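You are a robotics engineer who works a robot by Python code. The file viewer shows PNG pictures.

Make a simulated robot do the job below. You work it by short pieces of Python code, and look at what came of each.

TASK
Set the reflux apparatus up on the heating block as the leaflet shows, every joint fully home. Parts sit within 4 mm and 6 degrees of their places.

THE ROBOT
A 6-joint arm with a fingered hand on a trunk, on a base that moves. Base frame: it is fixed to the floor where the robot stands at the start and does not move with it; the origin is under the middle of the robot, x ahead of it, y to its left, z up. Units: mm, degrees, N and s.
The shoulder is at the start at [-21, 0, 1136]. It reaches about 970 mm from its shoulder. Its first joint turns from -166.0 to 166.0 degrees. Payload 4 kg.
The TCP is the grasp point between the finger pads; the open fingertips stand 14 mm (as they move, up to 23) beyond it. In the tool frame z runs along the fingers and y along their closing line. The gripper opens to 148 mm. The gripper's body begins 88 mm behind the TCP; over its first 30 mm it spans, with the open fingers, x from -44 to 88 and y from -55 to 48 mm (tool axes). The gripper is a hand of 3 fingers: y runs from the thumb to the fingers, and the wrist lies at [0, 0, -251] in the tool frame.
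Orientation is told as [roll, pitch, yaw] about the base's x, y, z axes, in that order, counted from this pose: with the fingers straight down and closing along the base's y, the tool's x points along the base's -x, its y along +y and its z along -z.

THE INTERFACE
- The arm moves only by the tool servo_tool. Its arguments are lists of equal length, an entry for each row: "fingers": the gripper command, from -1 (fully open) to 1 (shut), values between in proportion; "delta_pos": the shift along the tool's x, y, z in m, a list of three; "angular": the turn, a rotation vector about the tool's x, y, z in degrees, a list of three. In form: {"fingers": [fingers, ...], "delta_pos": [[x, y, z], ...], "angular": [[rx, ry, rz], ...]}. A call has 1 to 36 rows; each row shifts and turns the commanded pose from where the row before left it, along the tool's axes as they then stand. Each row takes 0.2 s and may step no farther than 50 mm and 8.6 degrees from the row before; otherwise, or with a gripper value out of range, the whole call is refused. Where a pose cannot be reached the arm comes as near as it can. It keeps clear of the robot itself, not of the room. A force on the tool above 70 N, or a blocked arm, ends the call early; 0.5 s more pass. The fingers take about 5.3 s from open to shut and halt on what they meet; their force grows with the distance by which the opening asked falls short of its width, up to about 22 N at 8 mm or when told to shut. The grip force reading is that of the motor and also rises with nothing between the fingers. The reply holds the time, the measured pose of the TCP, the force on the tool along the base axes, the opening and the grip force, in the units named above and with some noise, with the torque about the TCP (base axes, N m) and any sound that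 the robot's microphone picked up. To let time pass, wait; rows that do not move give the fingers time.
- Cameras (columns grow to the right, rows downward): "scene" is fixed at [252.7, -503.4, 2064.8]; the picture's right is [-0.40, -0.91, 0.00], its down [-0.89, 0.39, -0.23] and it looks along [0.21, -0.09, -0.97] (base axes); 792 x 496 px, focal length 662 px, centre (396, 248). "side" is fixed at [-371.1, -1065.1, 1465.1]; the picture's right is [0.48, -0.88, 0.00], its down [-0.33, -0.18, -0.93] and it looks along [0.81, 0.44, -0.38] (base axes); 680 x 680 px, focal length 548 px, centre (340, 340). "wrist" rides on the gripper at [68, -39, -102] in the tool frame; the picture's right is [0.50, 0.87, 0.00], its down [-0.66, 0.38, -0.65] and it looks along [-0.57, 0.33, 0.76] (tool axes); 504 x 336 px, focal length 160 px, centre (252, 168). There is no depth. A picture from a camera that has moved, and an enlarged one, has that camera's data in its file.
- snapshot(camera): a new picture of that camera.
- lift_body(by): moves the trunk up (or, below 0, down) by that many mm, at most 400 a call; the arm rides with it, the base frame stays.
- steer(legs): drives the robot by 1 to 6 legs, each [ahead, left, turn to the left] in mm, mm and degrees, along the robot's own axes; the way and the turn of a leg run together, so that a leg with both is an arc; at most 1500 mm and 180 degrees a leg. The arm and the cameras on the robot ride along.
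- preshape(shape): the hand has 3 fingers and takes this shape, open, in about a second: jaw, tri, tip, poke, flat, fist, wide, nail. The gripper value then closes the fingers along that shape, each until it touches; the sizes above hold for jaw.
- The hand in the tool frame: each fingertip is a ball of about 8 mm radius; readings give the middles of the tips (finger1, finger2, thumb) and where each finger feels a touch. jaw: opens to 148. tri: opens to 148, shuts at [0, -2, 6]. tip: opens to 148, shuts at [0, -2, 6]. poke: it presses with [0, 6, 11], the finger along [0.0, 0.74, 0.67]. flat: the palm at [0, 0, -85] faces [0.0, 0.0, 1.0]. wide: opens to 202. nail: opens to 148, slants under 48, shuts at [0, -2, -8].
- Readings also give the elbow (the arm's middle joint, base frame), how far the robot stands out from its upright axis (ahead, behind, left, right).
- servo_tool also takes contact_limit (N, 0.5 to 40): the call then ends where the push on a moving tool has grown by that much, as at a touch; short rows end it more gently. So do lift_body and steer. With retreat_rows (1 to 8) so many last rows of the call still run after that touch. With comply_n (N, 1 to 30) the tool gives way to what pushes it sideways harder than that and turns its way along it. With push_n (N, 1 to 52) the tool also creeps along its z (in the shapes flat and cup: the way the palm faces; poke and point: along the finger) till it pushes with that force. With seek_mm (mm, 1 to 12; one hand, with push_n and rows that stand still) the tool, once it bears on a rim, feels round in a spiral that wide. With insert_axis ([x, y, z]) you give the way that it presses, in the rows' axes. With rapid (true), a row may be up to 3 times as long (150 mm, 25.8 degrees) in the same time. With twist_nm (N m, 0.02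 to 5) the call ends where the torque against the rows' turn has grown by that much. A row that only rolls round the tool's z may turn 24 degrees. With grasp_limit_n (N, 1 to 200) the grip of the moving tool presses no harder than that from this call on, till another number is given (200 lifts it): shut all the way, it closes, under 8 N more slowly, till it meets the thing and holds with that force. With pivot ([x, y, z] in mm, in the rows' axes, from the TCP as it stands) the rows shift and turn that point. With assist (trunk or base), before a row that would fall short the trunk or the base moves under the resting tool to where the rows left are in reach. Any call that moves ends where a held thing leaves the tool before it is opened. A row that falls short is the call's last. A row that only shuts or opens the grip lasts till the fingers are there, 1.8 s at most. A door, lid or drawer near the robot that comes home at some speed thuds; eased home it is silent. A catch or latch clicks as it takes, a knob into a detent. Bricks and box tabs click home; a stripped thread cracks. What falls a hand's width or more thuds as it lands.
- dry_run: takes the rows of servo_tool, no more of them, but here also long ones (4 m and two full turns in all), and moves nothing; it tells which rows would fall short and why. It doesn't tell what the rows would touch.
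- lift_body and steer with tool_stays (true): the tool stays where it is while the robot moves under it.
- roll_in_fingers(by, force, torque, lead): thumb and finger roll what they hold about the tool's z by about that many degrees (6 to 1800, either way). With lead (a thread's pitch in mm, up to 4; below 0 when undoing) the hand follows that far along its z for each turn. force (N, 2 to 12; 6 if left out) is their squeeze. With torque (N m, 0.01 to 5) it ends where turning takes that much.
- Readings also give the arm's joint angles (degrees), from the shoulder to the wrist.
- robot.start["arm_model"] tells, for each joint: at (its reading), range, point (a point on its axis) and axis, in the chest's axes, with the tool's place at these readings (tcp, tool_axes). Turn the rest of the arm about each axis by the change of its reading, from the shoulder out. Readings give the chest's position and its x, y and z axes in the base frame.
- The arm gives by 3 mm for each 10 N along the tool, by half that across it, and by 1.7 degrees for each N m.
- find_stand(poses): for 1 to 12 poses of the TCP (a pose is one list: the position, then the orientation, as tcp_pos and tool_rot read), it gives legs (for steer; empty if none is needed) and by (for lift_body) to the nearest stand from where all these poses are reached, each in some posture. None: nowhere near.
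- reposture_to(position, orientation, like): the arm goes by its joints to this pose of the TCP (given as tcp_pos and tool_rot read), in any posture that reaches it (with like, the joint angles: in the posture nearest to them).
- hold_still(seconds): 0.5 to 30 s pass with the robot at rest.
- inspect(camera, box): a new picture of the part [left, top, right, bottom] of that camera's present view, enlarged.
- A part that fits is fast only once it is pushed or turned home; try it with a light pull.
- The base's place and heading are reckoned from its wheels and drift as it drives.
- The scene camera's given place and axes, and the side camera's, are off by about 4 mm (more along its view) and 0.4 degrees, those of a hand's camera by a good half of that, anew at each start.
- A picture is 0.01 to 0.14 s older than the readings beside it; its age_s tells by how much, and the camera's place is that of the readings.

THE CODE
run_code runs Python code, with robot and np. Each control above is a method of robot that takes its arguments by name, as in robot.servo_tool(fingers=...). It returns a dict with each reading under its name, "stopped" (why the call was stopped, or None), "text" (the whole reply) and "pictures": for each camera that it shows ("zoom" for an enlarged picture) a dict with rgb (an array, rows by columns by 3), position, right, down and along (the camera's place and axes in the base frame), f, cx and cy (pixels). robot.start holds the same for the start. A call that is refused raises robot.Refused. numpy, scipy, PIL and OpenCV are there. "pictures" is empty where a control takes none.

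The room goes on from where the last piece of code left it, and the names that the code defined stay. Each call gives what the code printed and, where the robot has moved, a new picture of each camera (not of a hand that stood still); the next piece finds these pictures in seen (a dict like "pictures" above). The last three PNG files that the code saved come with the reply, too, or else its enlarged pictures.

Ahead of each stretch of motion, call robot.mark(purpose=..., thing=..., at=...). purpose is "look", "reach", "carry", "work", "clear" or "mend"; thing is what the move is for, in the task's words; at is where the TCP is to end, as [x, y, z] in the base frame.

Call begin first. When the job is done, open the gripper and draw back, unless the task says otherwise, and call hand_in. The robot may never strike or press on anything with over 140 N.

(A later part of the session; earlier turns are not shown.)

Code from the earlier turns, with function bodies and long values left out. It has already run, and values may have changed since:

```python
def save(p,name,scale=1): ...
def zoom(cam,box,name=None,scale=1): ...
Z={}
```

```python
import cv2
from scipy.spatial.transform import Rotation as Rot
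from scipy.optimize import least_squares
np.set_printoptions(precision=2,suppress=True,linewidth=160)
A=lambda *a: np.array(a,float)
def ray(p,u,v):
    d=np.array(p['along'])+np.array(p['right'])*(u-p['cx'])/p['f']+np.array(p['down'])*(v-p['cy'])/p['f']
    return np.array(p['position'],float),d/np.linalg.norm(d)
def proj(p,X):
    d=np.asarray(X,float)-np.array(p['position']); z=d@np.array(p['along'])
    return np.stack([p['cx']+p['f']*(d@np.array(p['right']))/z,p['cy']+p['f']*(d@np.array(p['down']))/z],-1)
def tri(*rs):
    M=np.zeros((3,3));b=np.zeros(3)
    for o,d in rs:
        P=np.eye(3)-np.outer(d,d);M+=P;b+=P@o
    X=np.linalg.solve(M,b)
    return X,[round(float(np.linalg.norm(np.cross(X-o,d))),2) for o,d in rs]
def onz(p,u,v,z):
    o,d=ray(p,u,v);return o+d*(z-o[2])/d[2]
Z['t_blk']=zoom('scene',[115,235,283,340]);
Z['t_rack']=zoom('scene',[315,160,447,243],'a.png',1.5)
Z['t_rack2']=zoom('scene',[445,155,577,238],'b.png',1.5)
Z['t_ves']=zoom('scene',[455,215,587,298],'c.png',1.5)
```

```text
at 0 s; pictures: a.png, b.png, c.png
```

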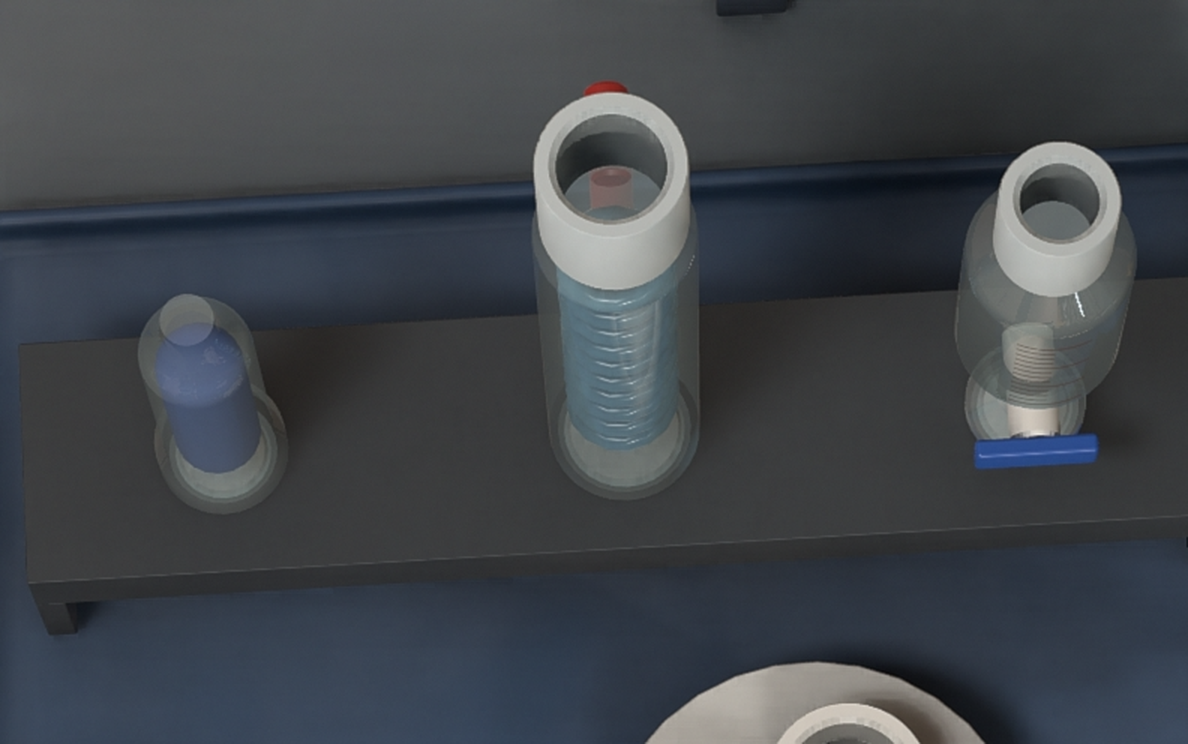

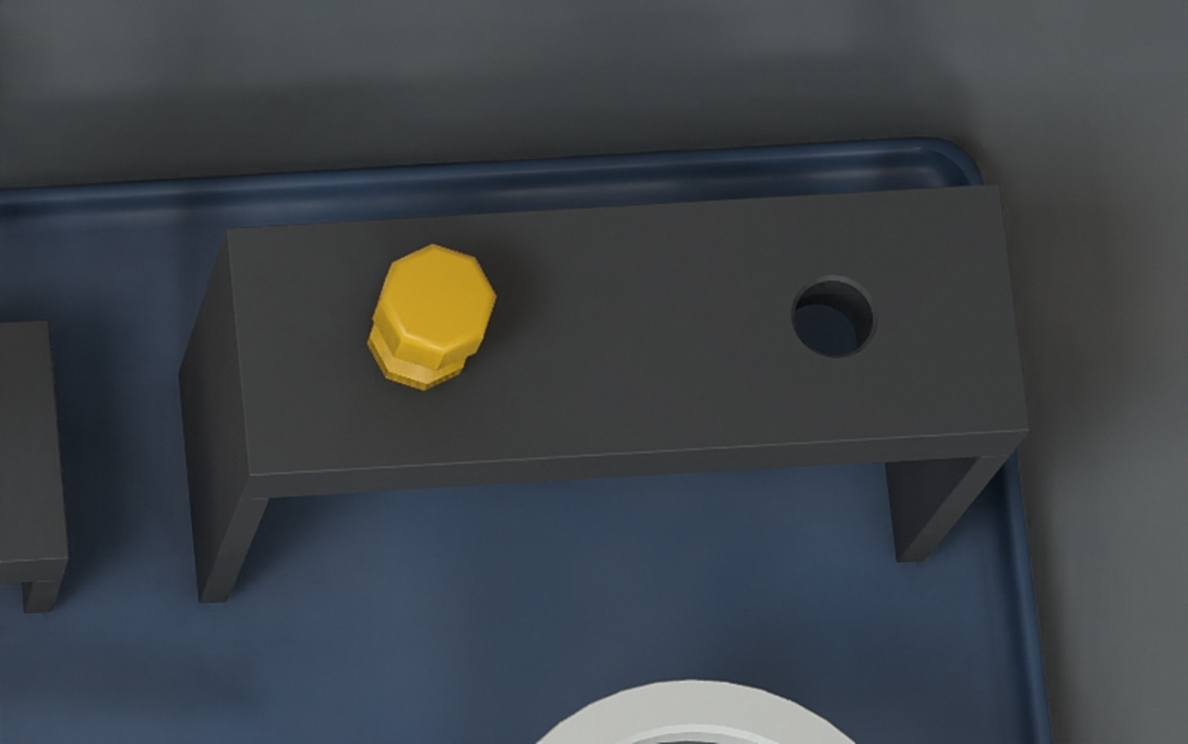

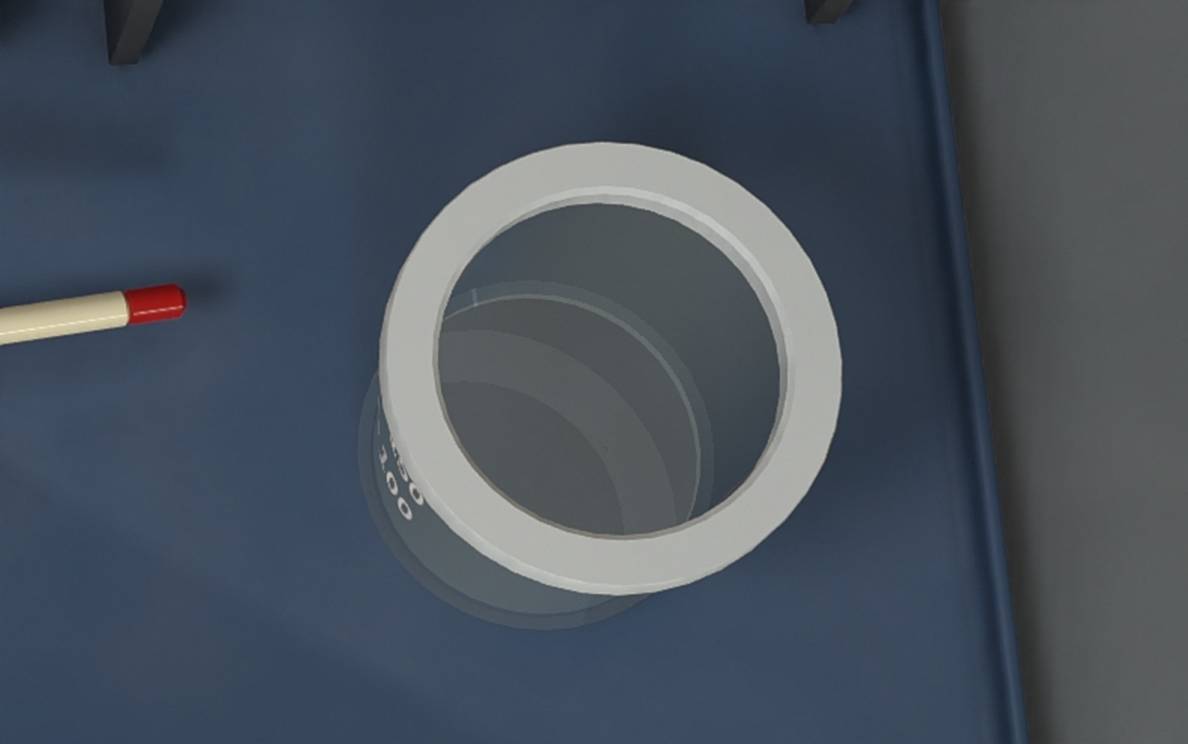

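```python
Z['s_rack']=zoom('side',[322,312,432,422],'a.png',1.5)
Z['s_rack2']=zoom('side',[410,372,520,482],'b.png',1.5)
Z['s_ves']=zoom('side',[372,402,472,502],'c.png',1.5)
```

```text
at 0 s; pictures: a.png, b.png, c.png
```

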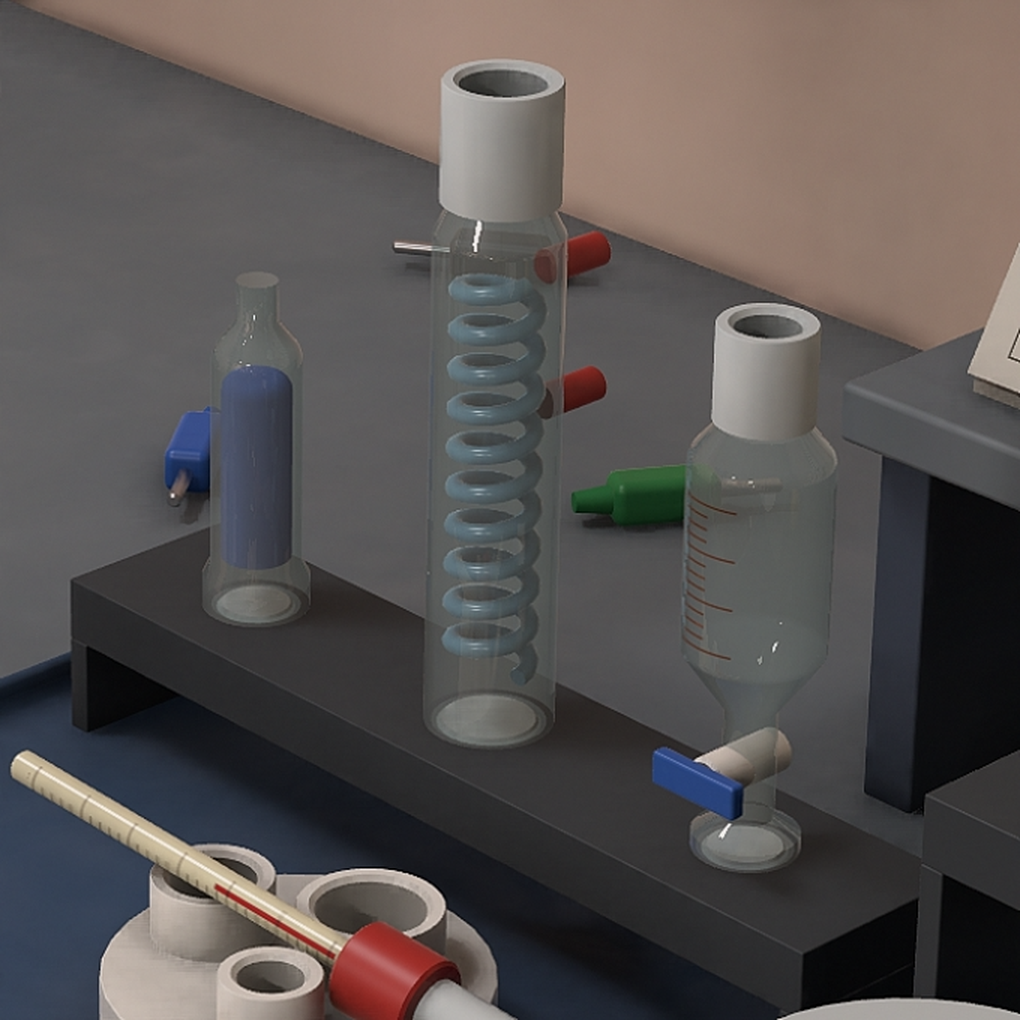

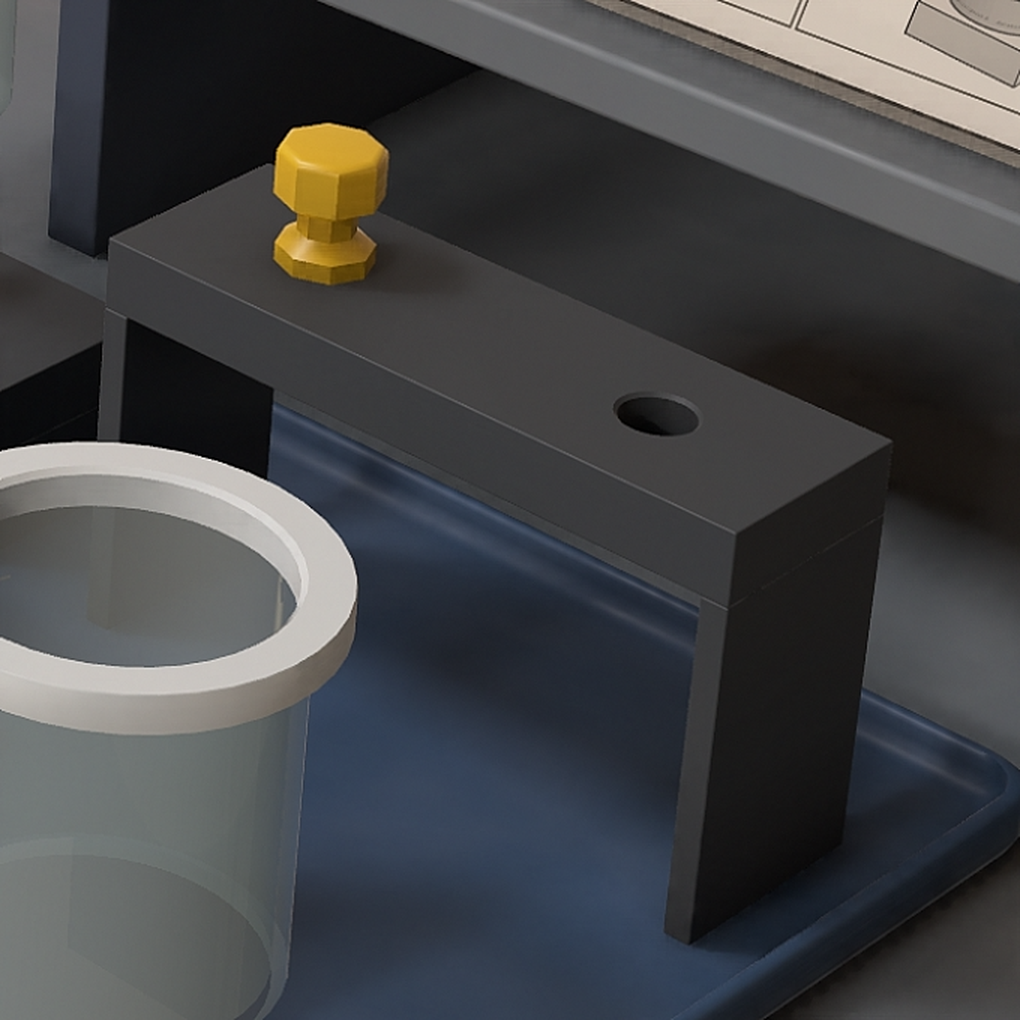

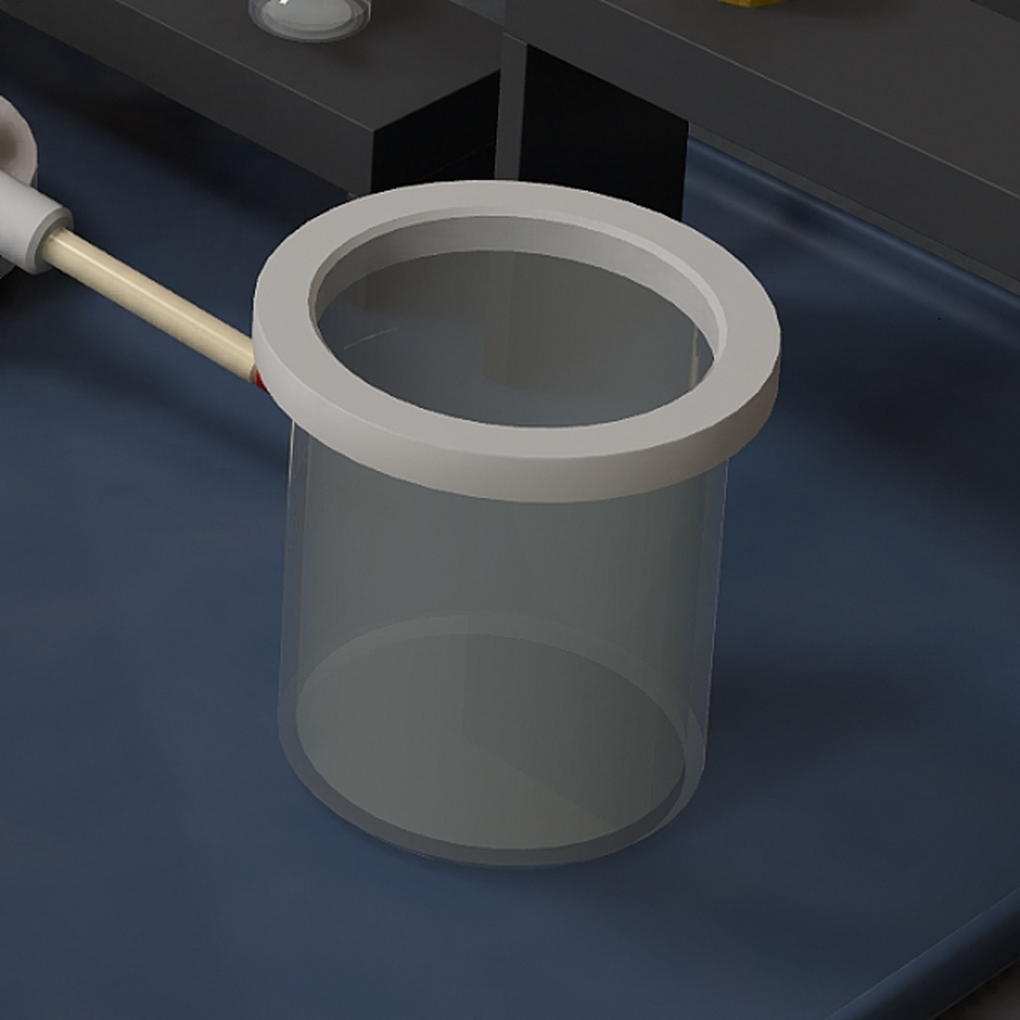

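```python
def R15(k,u,v): return ray(Z[k],u/1.5,v/1.5)
Z['t_blk']=zoom('scene',[110,230,290,345])
pts={
'cond_top':(('t_rack',611,167),('s_rack',503,78)),
'fun_top':(('t_rack',1060,201),('s_rack',768,321)),
'dry_top':(('t_rack',187,320),('s_rack',258,280)),
'dry_base':(('t_rack',222,453),('s_rack',256,602)),
'cond_base':(('t_rack',624,427),('s_rack',489,714)),
'fun_base':(('t_rack',1024,408),('s_rack',745,845)),
'rack1_FL':(('t_rack',29,583),('s_rack',71,581)),
'rack1_FR':(('t_rack2',68,559),('s_rack',804,953)),
'rack2_FL':(('t_rack2',250,475),('s_rack2',110,238)),
'rack2_FR':(('t_rack2',1028,430),('s_rack2',736,533)),
'rack2_BR':(('t_rack2',999,185),('s_rack2',893,441)),
'rack2_BL':(('t_rack2',227,230),('s_rack2',269,163)),
'rack2_foot':(('t_rack2',924,561),('s_rack2',690,944)),
'hole':(('t_rack2',834,316),('s_rack2',658,414)),
'stop_top':(('t_rack2',438,297),('s_rack2',332,147)),
'ves_top':(('t_ves',614,364),('s_ves',517,319)),
'ves_bot':(('t_ves',536,455),('s_ves',492,738)),
'neck_big':(('t_lid',517,288),('s_lid',480,353)),
'neck_mid':(('t_lid',357,380),('s_lid',305,318)),
'neck_small':(('t_lid',566,463),('s_lid',368,427)),
'th_top':(('t_lid',102,448),('s_lid',93,199)),
'th_redtip0':(('t_lid',1050,308),('s_lid',838,645)),
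'th_cone_end':(('t_lid',815,342),('s_lid',634,516)),
'blk_top':(('t_blk',502,351),('s_blk',494,332)),
'blk_FRtop':(('t_blk',850,541),('s_blk',508,664)),
'blk_FLtop':(('t_blk',360,688),('s_blk',100,524)),
'blk_BRtop':(('t_blk',735,78),('s_blk',903,462)),
}
P0={}
for k,(a,b) in pts.items():
    X,e=tri(R15(*a),R15(*b));P0[k]=X;print(k,X,e)
sc=robot.start['pictures']['scene'];sd=robot.start['pictures']['side']
for uv in [(0,398),(400,370),(762,342),(703,38)]: print(onz(sc,*uv,800))
```

```text
cond_top [ 580.56 -626.83 1079.78] [1.36, 1.36]
fun_top [ 552.38 -702.43 1047.8 ] [1.37, 1.37]
dry_top [ 609.47 -551.39 1006.41] [1.52, 1.52]
dry_base [ 609.4  -551.09  921.95] [1.92, 1.92]
cond_base [ 581.21 -626.89  923.2 ] [1.73, 1.73]
fun_base [ 552.55 -702.36  922.61] [1.94, 1.94]
rack1_FL [ 600.19 -505.1   920.89] [1.65, 1.65]
rack1_FR [ 515.36 -731.43  922.41] [1.85, 1.85]
rack2_FL [ 504.65 -760.2   972.81] [1.45, 1.45]
rack2_FR [ 452.1  -901.12  973.12] [1.54, 1.54]
rack2_BR [ 498.71 -918.68  973.25] [1.5, 1.5]
rack2_BL [ 551.34 -777.55  972.91] [1.59, 1.59]
rack2_foot [ 452.09 -901.39  883.12] [1.87, 1.87]
hole [ 487.76 -877.18  973.14] [1.37, 1.37]
stop_top [ 515.89 -801.53  998.71] [1.23, 1.23]
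ves_top [ 394.57 -803.77  968.07] [1.49, 1.49]
ves_bot [ 394.91 -803.86  884.47] [1.8, 1.8]
neck_big [ 497.23 -638.76  917.89] [1.63, 1.63]
neck_mid [ 492.9  -602.    918.04] [1.57, 1.57]
neck_small [ 460.78 -632.97  918.23] [1.58, 1.58]
th_top [ 498.41 -549.96  928.96] [1.65, 1.65]
th_redtip0 [ 452.24 -735.77  905.64] [0.82, 0.82]
th_cone_end [ 463.75 -688.63  913.16] [1.05, 1.05]
blk_top [ 583.91 -260.24  957.03] [2.11, 2.11]
blk_FRtop [ 509.31 -319.47  915.3 ] [2.26, 2.26]
blk_FLtop [ 525.57 -185.02  914.01] [2.06, 2.06]
blk_BRtop [ 641.9  -335.81  916.84] [1.74, 1.74]
[566.11 165.26 800.  ]
[ 311.35 -537.63  800.  ]
[   80.81 -1188.28   800.  ]
[  686.37 -1409.77   800.  ]
at 0 s; pictures: 026_zoom.png
```

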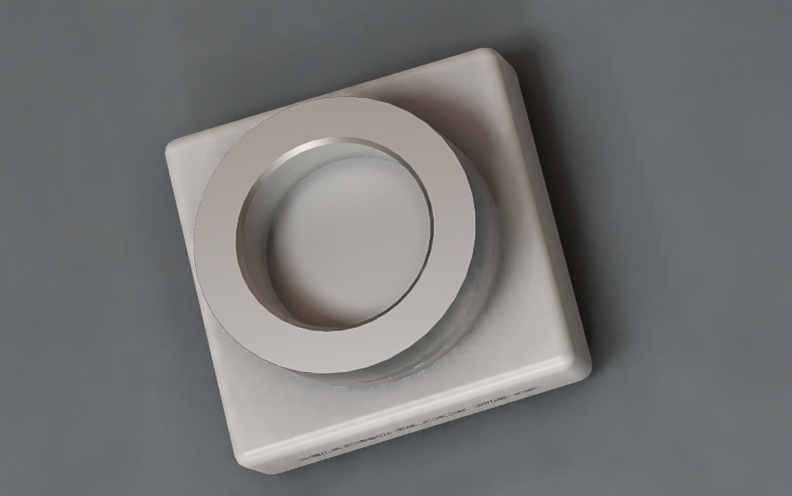

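```python
Z['s_hand0']=zoom('side',[0,235,135,370],'a.png',1.5)
Z['w0']=robot.snapshot(camera='wrist')['pictures']['wrist']; save(Z['w0'],'b.png',2.5)
print({k:v for k,v in Z['w0'].items() if k!='rgb'})
th=np.radians(-20.5);U=A(np.cos(th),np.sin(th),0);V=A(-np.sin(th),np.cos(th),0)
for k,X in P0.items(): print(k,round(X@U,1),round(X@V,1),round(X[2],1))
for uv in [(0,398),(400,370),(762,342),(703,38)]: X=onz(sc,*uv,880);print(X,X@U,X@V)
for a,b in [((392,143),(413,354)),((671,124),(651,449)),((405,133),(428,352)),((647,117),(628,429))]:
    X,e=tri(ray(sc,*a),ray(sd,*b));print(X,e,X@U,X@V)
poses=[[395,-804,965,0,0,0],[584,-260,1010,0,0,0],[488,-877,1185,0,0,0],[584,-260,1310,0,0,0],[581,-627,1120,0,0,0],[516,-801,1000,0,0,0]]
print(robot.find_stand(poses=poses)['text'])
```

```text
{'position': array([  46.3, -366.9, 1251.2]), 'right': array([-0.5 ,  0.87, -0.  ]), 'down': array([0.65, 0.38, 0.65]), 'along': array([ 0.57,  0.33, -0.76]), 'f': 160.3, 'cx': 252.0, 'cy': 168.0, 'age_s': 0.026}
cond_top 763.3 -383.8 1079.8
fun_top 763.4 -464.5 1047.8
dry_top 764.0 -303.0 1006.4
dry_base 763.8 -302.8 922.0
cond_base 763.9 -383.6 923.2
fun_base 763.5 -464.4 922.6
rack1_FL 739.1 -262.9 920.9
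rack1_FR 738.9 -504.6 922.4
rack2_FL 738.9 -535.3 972.8
rack2_FR 739.1 -685.7 973.1
rack2_BR 788.9 -685.9 973.3
rack2_BL 788.7 -535.2 972.9
rack2_foot 739.1 -686.0 883.1
hole 764.1 -650.8 973.1
stop_top 763.9 -570.1 998.7
ves_top 651.1 -614.7 968.1
ves_bot 651.4 -614.7 884.5
neck_big 689.4 -424.2 917.9
neck_mid 672.5 -391.3 918.0
neck_small 653.3 -431.5 918.2
th_top 659.4 -340.6 929.0
th_redtip0 681.3 -530.8 905.6
th_cone_end 675.5 -482.6 913.2
blk_top 638.1 -39.3 957.0
blk_FRtop 588.9 -120.9 915.3
blk_FLtop 557.1 10.8 914.0
blk_BRtop 718.9 -89.7 916.8
[546.28 122.97 880.  ] 468.6245301204687 306.4929171803679
[ 307.64 -535.47  880.  ] 475.67929831143266 -393.82261523168364
[   91.68 -1144.96   880.  ] 486.84603178139463 -1040.3454767148453
[  658.94 -1352.44   880.  ] 1090.8431896370143 -1036.0316098971707
[ 665.7  -678.83  983.67] [0.48, 0.48] 861.2714503085369 -402.7086769269348
[  499.48 -1141.76   983.76] [0.02, 0.02] 867.6994928165118 -894.5368333058266
[ 672.01 -708.01  991.33] [2.92, 2.92] 877.4041512927919 -427.8282615470034
[  526.03 -1105.11   994.31] [1.29, 1.29] 879.7332208096933 -850.9046599531039
legs: None
by: None
at 0 s; pictures: scene, wrist, side, a.png, b.png
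```

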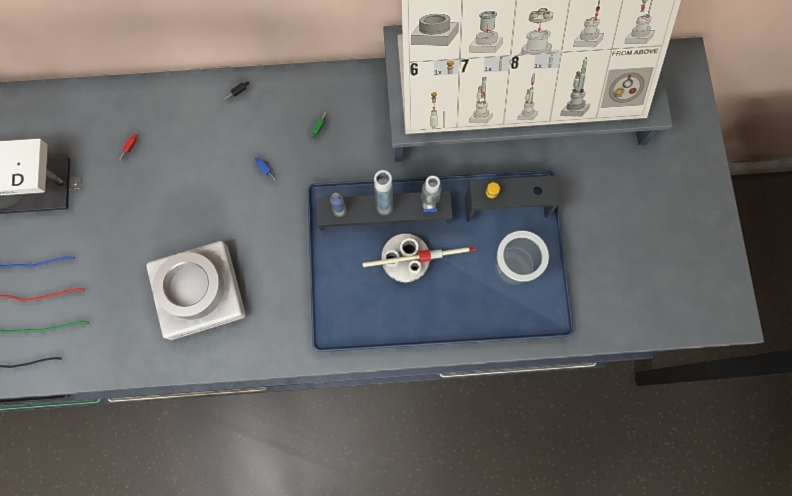

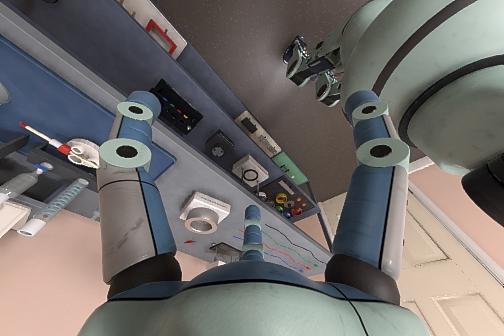

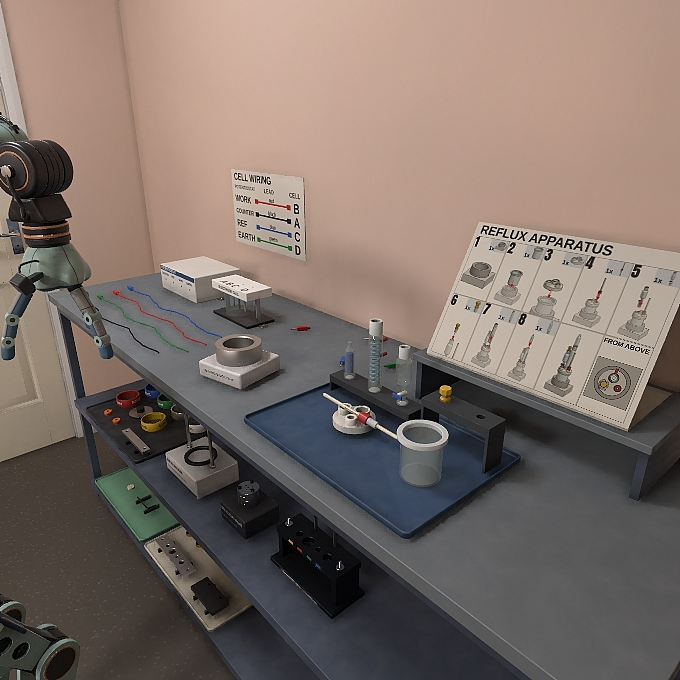

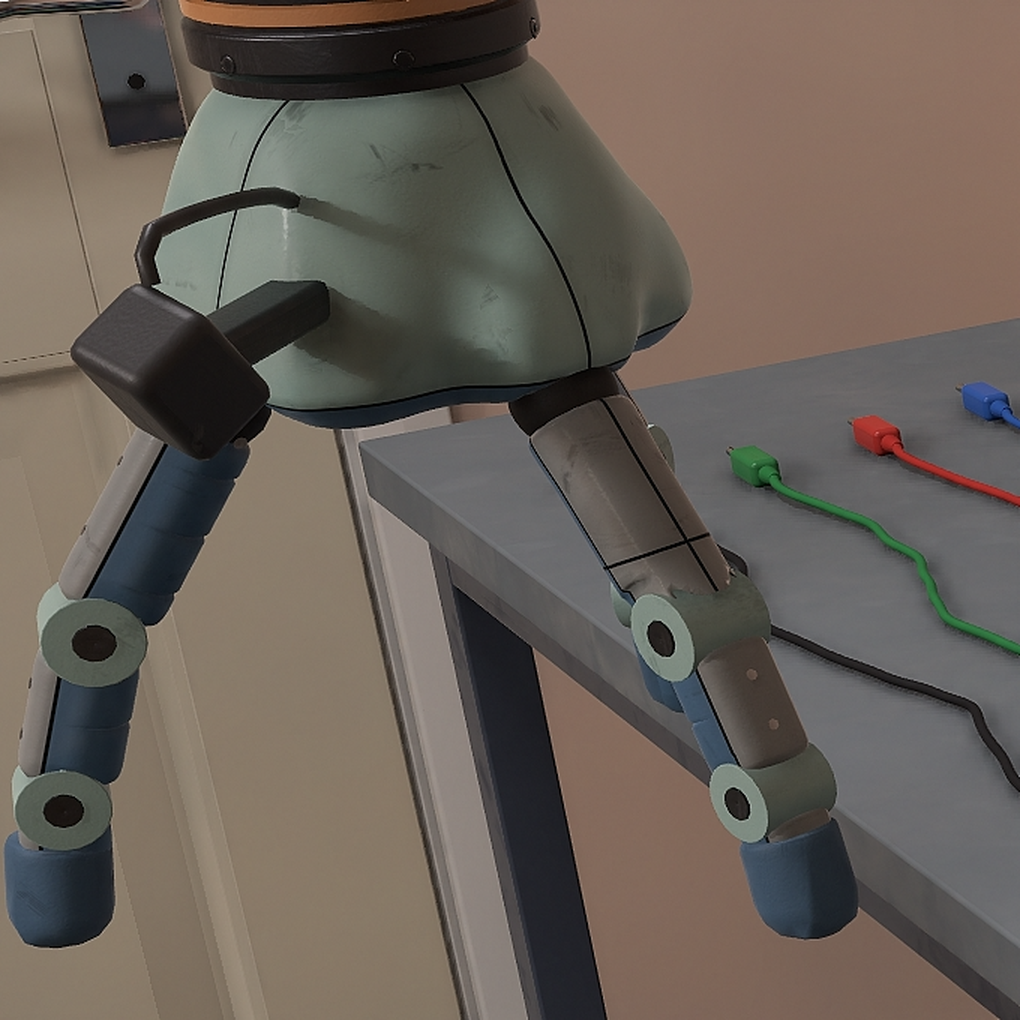

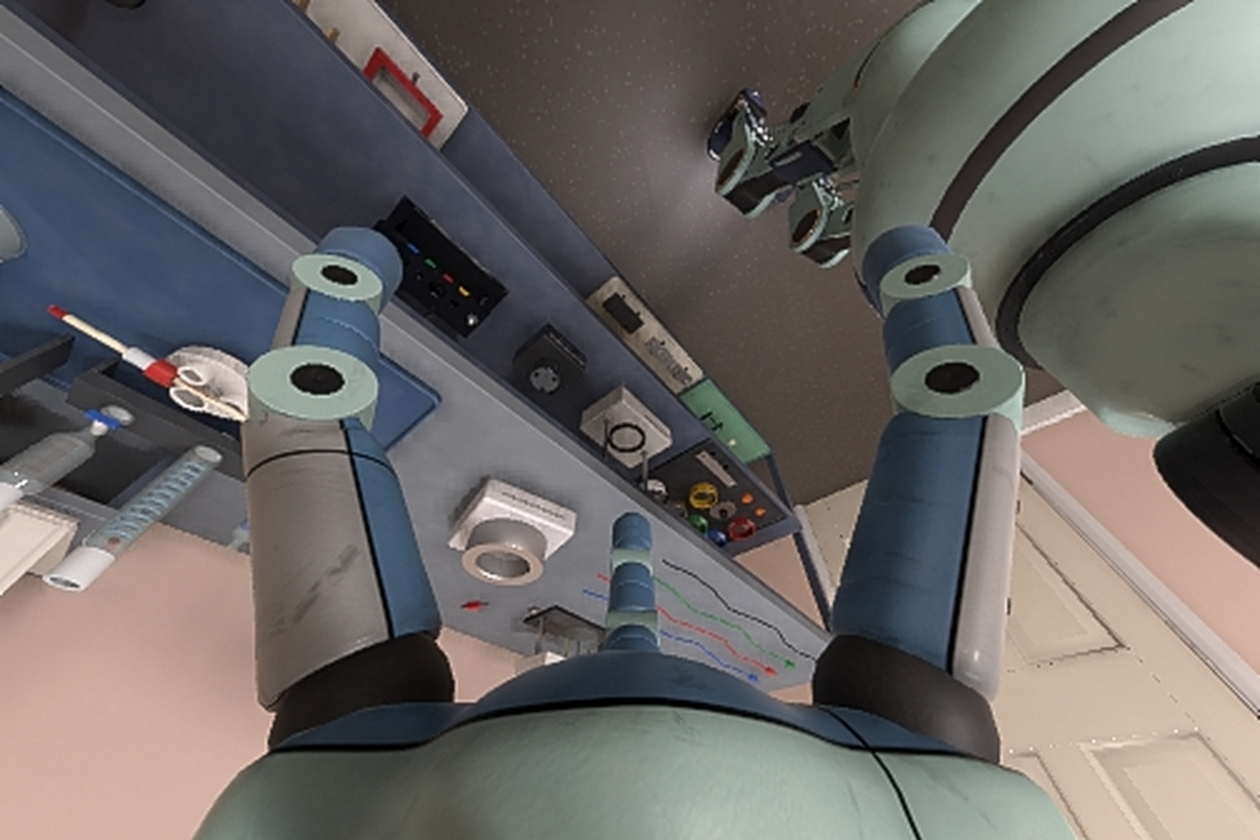

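```python
AM=robot.start['arm_model']
q0=np.array(AM['at']);QR=np.array(AM['range']);JP=np.array(AM['point']);JA=np.array(AM['axis'])
R0=np.diag([-1.,1,-1])
def rpy2R(r): return Rot.from_euler('xyz',r,degrees=True).as_matrix()@R0
def R2rpy(R): return Rot.from_matrix(R@R0.T).as_euler('xyz',degrees=True)
def Rz(a): return Rot.from_euler('z',a,degrees=True).as_matrix()
def Rax(ax,a): ax=np.asarray(ax,float);return Rot.from_rotvec(ax/np.linalg.norm(ax)*np.radians(a)).as_matrix()
def down(yaw): return Rz(yaw)@R0
IDX=[0,1,3,4,5,6]
def fk(q,full=False):
    R=np.eye(3);t=np.zeros(3);ps={}
    for i in IDX:
        ps[i]=R@JP[i]+t
        Ri=Rax(JA[i],q[i]-q0[i]);t=t+R@(JP[i]-Ri@JP[i]);R=R@Ri
    p=R@np.array(AM['tcp'])+t;Rt=R@np.array(AM['tool_axes']).T
    return (p,Rt,ps) if full else (p,Rt)
C0p=np.array(robot.start['chest position'])-A(-2.4,-2.5,0);C0R=np.array(robot.start['chest axes']).T
def chest(x,y,h,dz=0): return A(x,y,dz)+Rz(h)@C0p,Rz(h)@C0R
def ik(p,R,ch,qi=None):
    pc=ch[1].T@(np.asarray(p,float)-ch[0]);Rc=ch[1].T@R
    if qi is None:
        w=pc-251*Rc[:,2];qi=A(-np.degrees(np.arctan2(w[1],w[0]-30)),40,0,60,0,80,0)
        best=None
        for j in (-150,-90,-30,30,90,150):
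            qi[6]=j;e=Rot.from_matrix(fk(qi)[1].T@Rc).magnitude()
            if best is None or e<best[0]:best=(e,j)
        qi[6]=best[1]
    def f(x):
        q=np.zeros(7);q[IDX]=x;a,b=fk(q);return np.r_[a-pc,300*Rot.from_matrix(b.T@Rc).as_rotvec()]
    lo=QR[IDX,0].copy();hi=QR[IDX,1].copy();lo[-1]=-400;hi[-1]=400
    s=least_squares(f,np.clip(np.array(qi)[IDX],lo+.01,hi-.01),bounds=(lo,hi))
    q=np.zeros(7);q[IDX]=s.x;return q,np.linalg.norm(s.fun)
print(ik(robot.start['tcp_pos'],rpy2R([0,0,0]),chest(-2.4,-2.5,0)))
for name,ps in [('vessel+block',[[395,-804,965,0,0,90],[584,-260,1060,0,0,90]]),('hole top',[[488,-877,1185,0,0,90]]),('dry top',[[584,-260,1310,0,0,90]]),('dry',[[584,-260,1300,0,0,90],[609,-551,1000,0,0,90]]),('therm',[[488,-877,1175,0,0,90],[584,-260,1240,0,0,90]]),('stopper',[[516,-801,1000,0,0,90],[584,-260,1220,0,0,90]]),('stopper+dry',[[516,-801,1000,0,0,90],[584,-260,1290,0,0,90]])]:
    print(name,robot.find_stand(poses=ps)['text'].replace('\n',' '))
```

```text
(array([  72.82,   -4.4 ,    0.  ,  117.08,    7.33,   65.43, -165.76]), np.float64(1.499110718948869e-13))
vessel+block legs: [[75.0, -375.0, 0.0]] by: 0.0
hole top legs: [[-75.0, -750.0, 0.0]] by: 0.0
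dry top legs: [[150.0, -150.0, 0.0]] by: 0.0
dry legs: [[150.0, -150.0, 0.0]] by: 0.0
therm legs: None by: None
stopper legs: [[75.0, -375.0, 0.0]] by: 0.0
stopper+dry legs: [[75.0, -375.0, 0.0]] by: 0.0
at 0 s; pictures: scene, wrist, side
```

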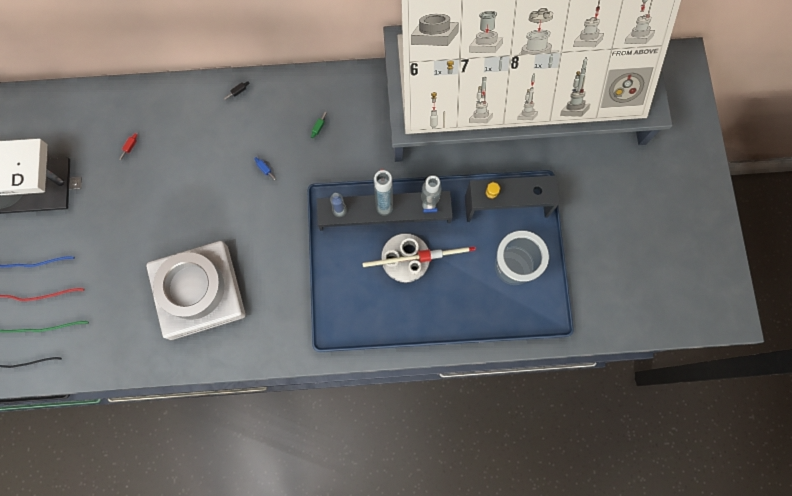

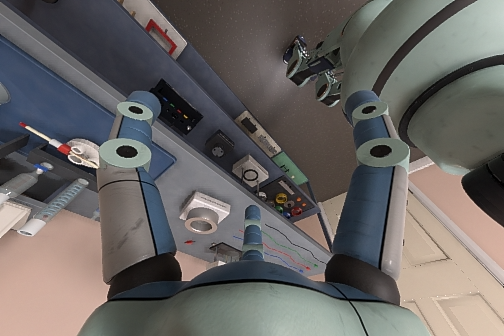

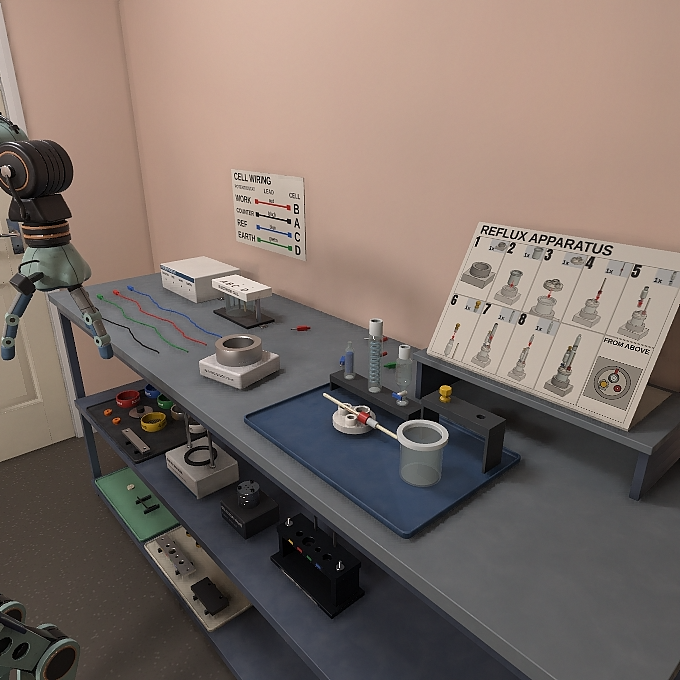

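```python
p=zoom('wrist',[260,0,410,120],'a.png',2)
p=zoom('side',[0,440,260,680],'b.png',1.5)
for a,b in [((108,400),(145,543)),((267,389),(208,630))]:
    X,e=tri(ray(sc,*a),ray(sd,*b));print(X,e,X@U,X@V)
X=onz(sc,637,380,0);print(X,X@U,X@V)
def uv(u,v,z=0): return U*u+V*v+A(0,0,z)
for (u,v) in [(185,-360),(200,-360)]:
    s=uv(u,v);ch=chest(s[0],s[1],-20.5);print('stand',s)
    for n,p,y in [('ves',[395,-804,1010],-96),('blk',[584,-260,1010],-83),('hole',[488,-877,1125],-96),('dry',[601,-262,1275],-83),('cond',[581,-627,1100],-96),('lid',[483,-626,900],-96)]:
        print(n,*ik(p,down(y),ch))
```

```text
[612.7  251.09  90.59] [4.87, 4.87] 485.96689905403736 449.76109788978766
[ 451.72 -180.18   91.55] [0.59, 0.59] 486.2129746587616 -10.57571153994112
[   27.18 -1210.86     0.  ] 449.51443082725336 -1124.657673412165
stand [  47.21 -401.99    0.  ]
ves [ 29.02  28.19   0.    90.     4.09  55.77 -45.64] 8.852779240258747e-14
blk [-35.02  31.2    0.    85.26  -4.71  57.91   9.83] 8.481837970768489e-13
hole [ 27.56  46.5    0.    36.47   3.23  90.83 -41.85] 2.0101813817204068e-11
dry [-36.33  31.22   0.    40.36  -4.22 102.75   7.69] 2.887695360838767e-12
cond [  2.79  30.     0.    69.58   0.36  73.46 -17.37] 2.3629584227529397e-13
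lid [  6.96  32.55   0.   102.9    1.38  37.64 -22.51] 4.780529929019501e-13
stand [  61.26 -407.24    0.  ]
ves [ 29.82  26.44   0.    93.19   4.26  54.38 -46.62] 3.280609024009995e-13
blk [-35.93  29.51   0.    88.42  -4.89  56.51  10.93] 2.291352016715511e-13
hole [ 28.2   42.27   0.    44.61   3.3   86.98 -42.7 ] 2.8720916517179473e-11
dry [-37.28  27.8    0.    46.44  -4.28 100.17   8.81] 1.6775973000992664e-13
cond [  2.86  27.41   0.    74.06   0.37  71.57 -17.46] 4.6028708188896e-13
lid [  7.17  31.     0.   106.17   1.48  35.92 -22.82] 2.4715294400468044e-12
at 0 s; pictures: a.png, b.png
```

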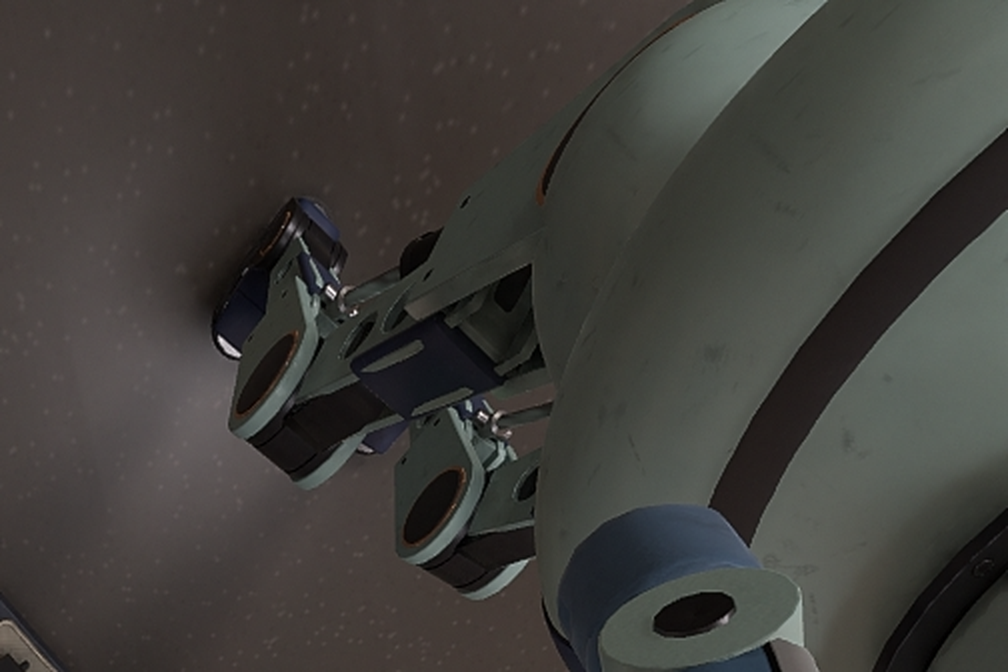

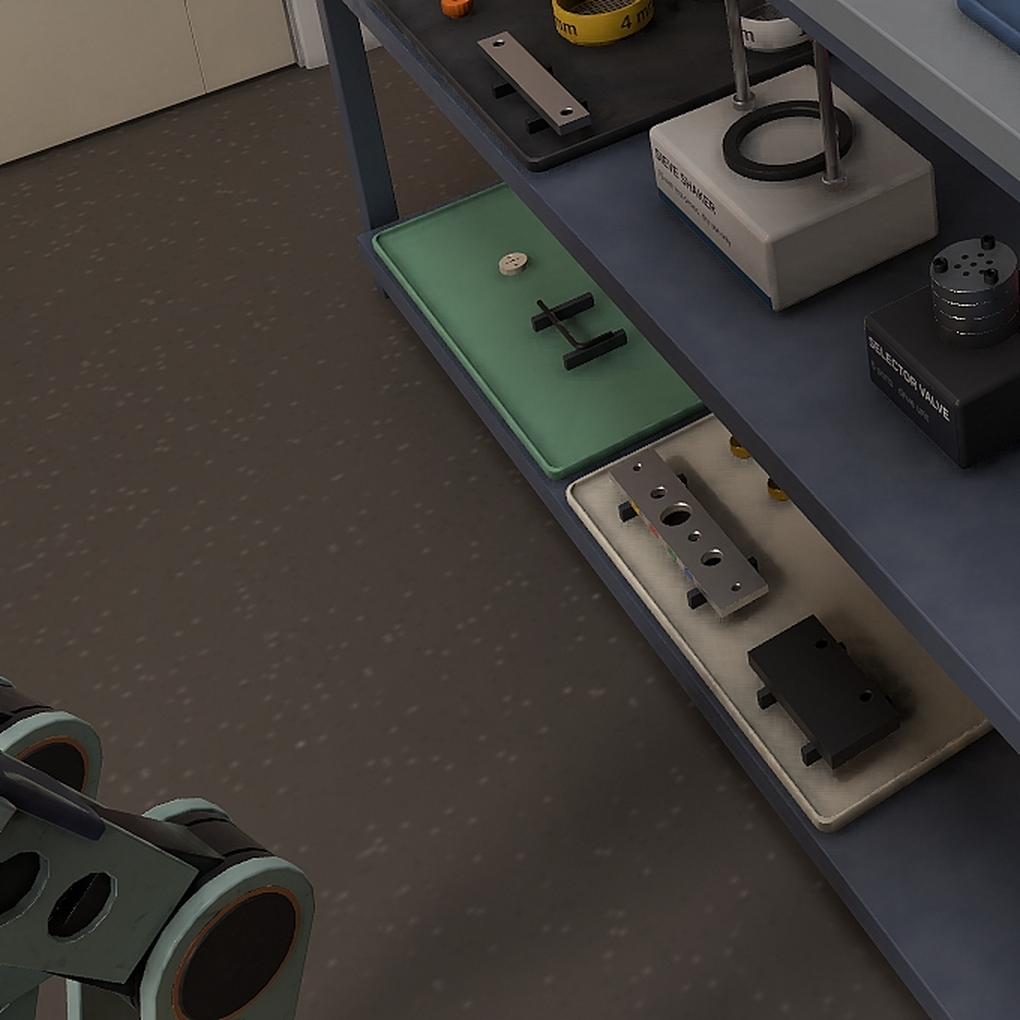

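```python
pw=zoom('wrist',[260,0,410,120]);ps=zoom('side',[0,440,260,680])
print('knee',tri(ray(pw,135,189),ray(ps,237/1.5,950/1.5)))
s=uv(180,-360);t=np.radians(-20.5)
M=np.array([[np.sin(t)/t,-(1-np.cos(t))/t],[(1-np.cos(t))/t,np.sin(t)/t]])
al=np.linalg.solve(M,s[:2]-A(-2.4,-2.5));print(al)
e=s+Rz(-20.5)@A(116,-324,1149)
robot.mark(purpose='reach',thing='reaction vessel',at=e.tolist())
r=robot.steer(legs=[[float(al[0]),float(al[1]),-20.4]]);print(r['text']);last=r
```

```text
knee (array([  68.73, -132.33,  369.7 ]), [1.84, 1.84])
[ 115.6  -385.45]
time_s: 4.1
tcp_pos: [38.8, -740.4, 1149.0]
tool_rot: [0.0, 0.0, -20.1]
ft_force: [-0.2, 0.3, 0.4]
wrist_torque: [0.0, 0.04, 0.02]
grip_width: 147.7
finger_force: 0.0
shape: jaw
fingertips: [[71.0, 40.8, 5.4], [-71.9, 41.5, 5.9], [0.6, -82.2, 6.3]]
joint angles: [72.8, -4.5, 0.0, 117.2, 7.3, 65.5, -165.8]
elbow: [68.8, -411.6, 1512.2]
trunk travel left (down, up): [-284.0, 33.0]
robot x, y, heading: [43.6, -390.3, -20.2]
stands out: [260.0, 271.0, 359.0, 417.0]
chest position: [-2.2, -377.8, 1139.8]
chest axes: [[0.9317, -0.3424, -0.1212], [0.3449, 0.9386, -0.0001], [0.1138, -0.0417, 0.9926]]
at 4 s; pictures: scene, wrist, side, 041_zoom.png, 042_zoom.png
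```

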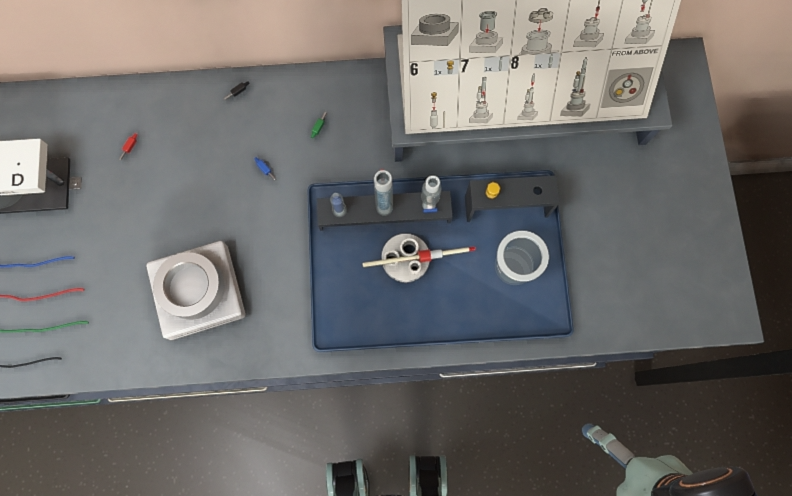

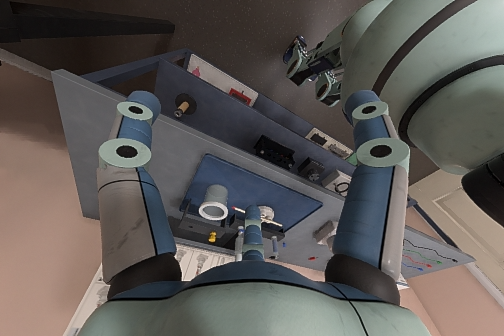

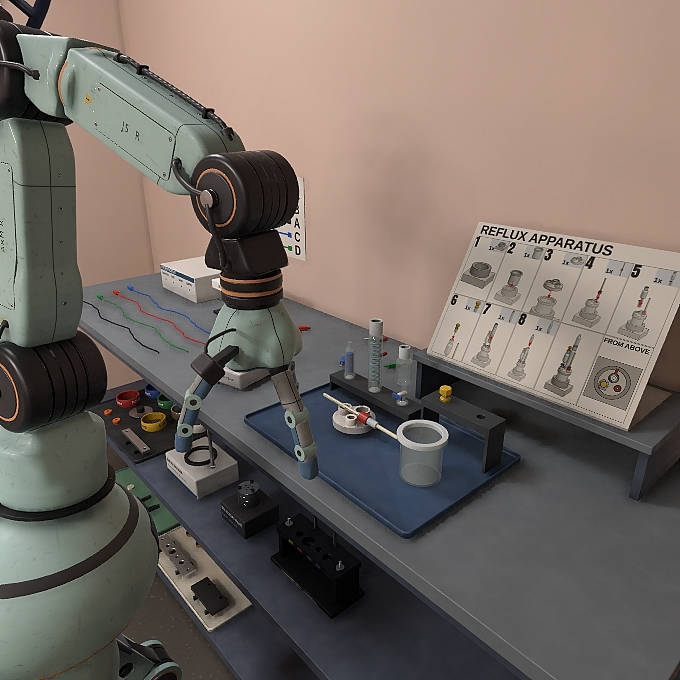

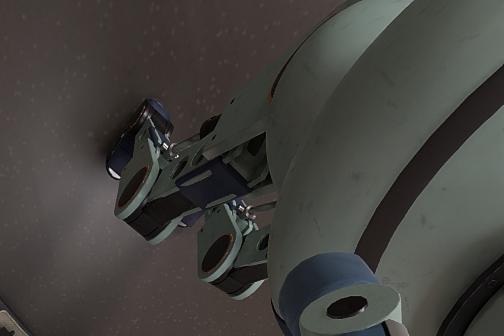

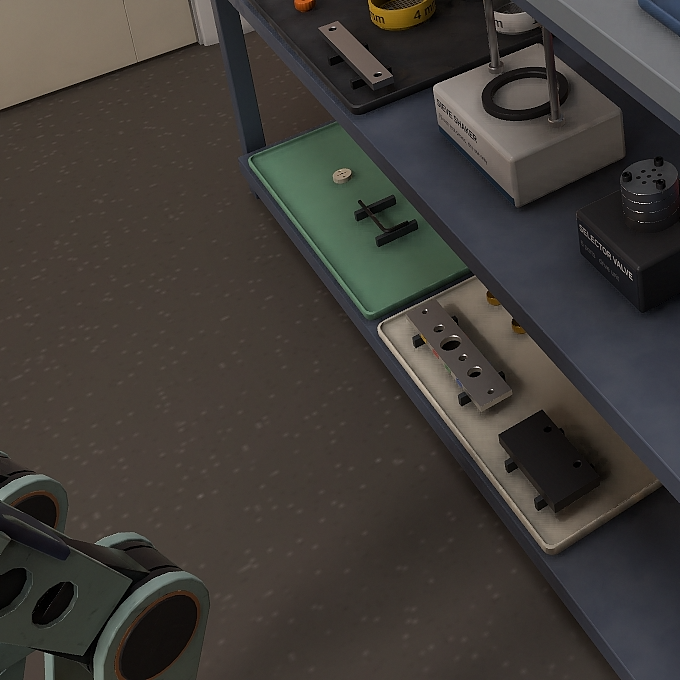

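```python
def state(n=1):
    rs=[robot.snapshot(camera='wrist') for _ in range(n)]
    return rs
r=robot.snapshot(camera='wrist');print(r.keys());print(r['text'])
def zz(key,cam,box,name=None,scale=1):
    p=zoom(cam,box,name,scale);p=dict(p);p['cam']=cam;p['scale']=scale
    p['tcp']=np.array(last['tcp_pos']);p['R']=rpy2R(last['tool_rot']);Z[key]=p;return p
for k in Z: 
    Z[k]=dict(Z[k]);Z[k]['cam']={'s':'side','t':'scene','w':'wrist'}[k[0]];Z[k]['scale']=1.5
zz('s_hand1','side',[160,310,340,490],'a.png',1.5)
zz('w1','wrist',[170,170,296,254],'b.png',2.5)
zz('t_hand1','scene',[560,400,712,496],'c.png',1.5)
with np.printoptions(precision=4):
  for i in range(3):
    p=robot.snapshot(camera='wrist')['pictures']['wrist'];print(p['position'],p['right'],p['down'],p['along'])
```

```text
dict_keys(['stopped', 'text', 'taken', 'pictures'])
taken
[ -38.6 -754.1 1251.8] [-0.1709  0.9853  0.0008] [0.7455 0.1287 0.654 ] [ 0.6443  0.1123 -0.7565]
[ -38.6 -754.1 1251.8] [-0.1709  0.9853  0.0008] [0.7455 0.1287 0.654 ] [ 0.6443  0.1123 -0.7565]
[ -38.6 -754.1 1251.8] [-0.1709  0.9853  0.0008] [0.7455 0.1287 0.654 ] [ 0.6443  0.1123 -0.7565]
at 4 s; pictures: a.png, b.png, c.png
```

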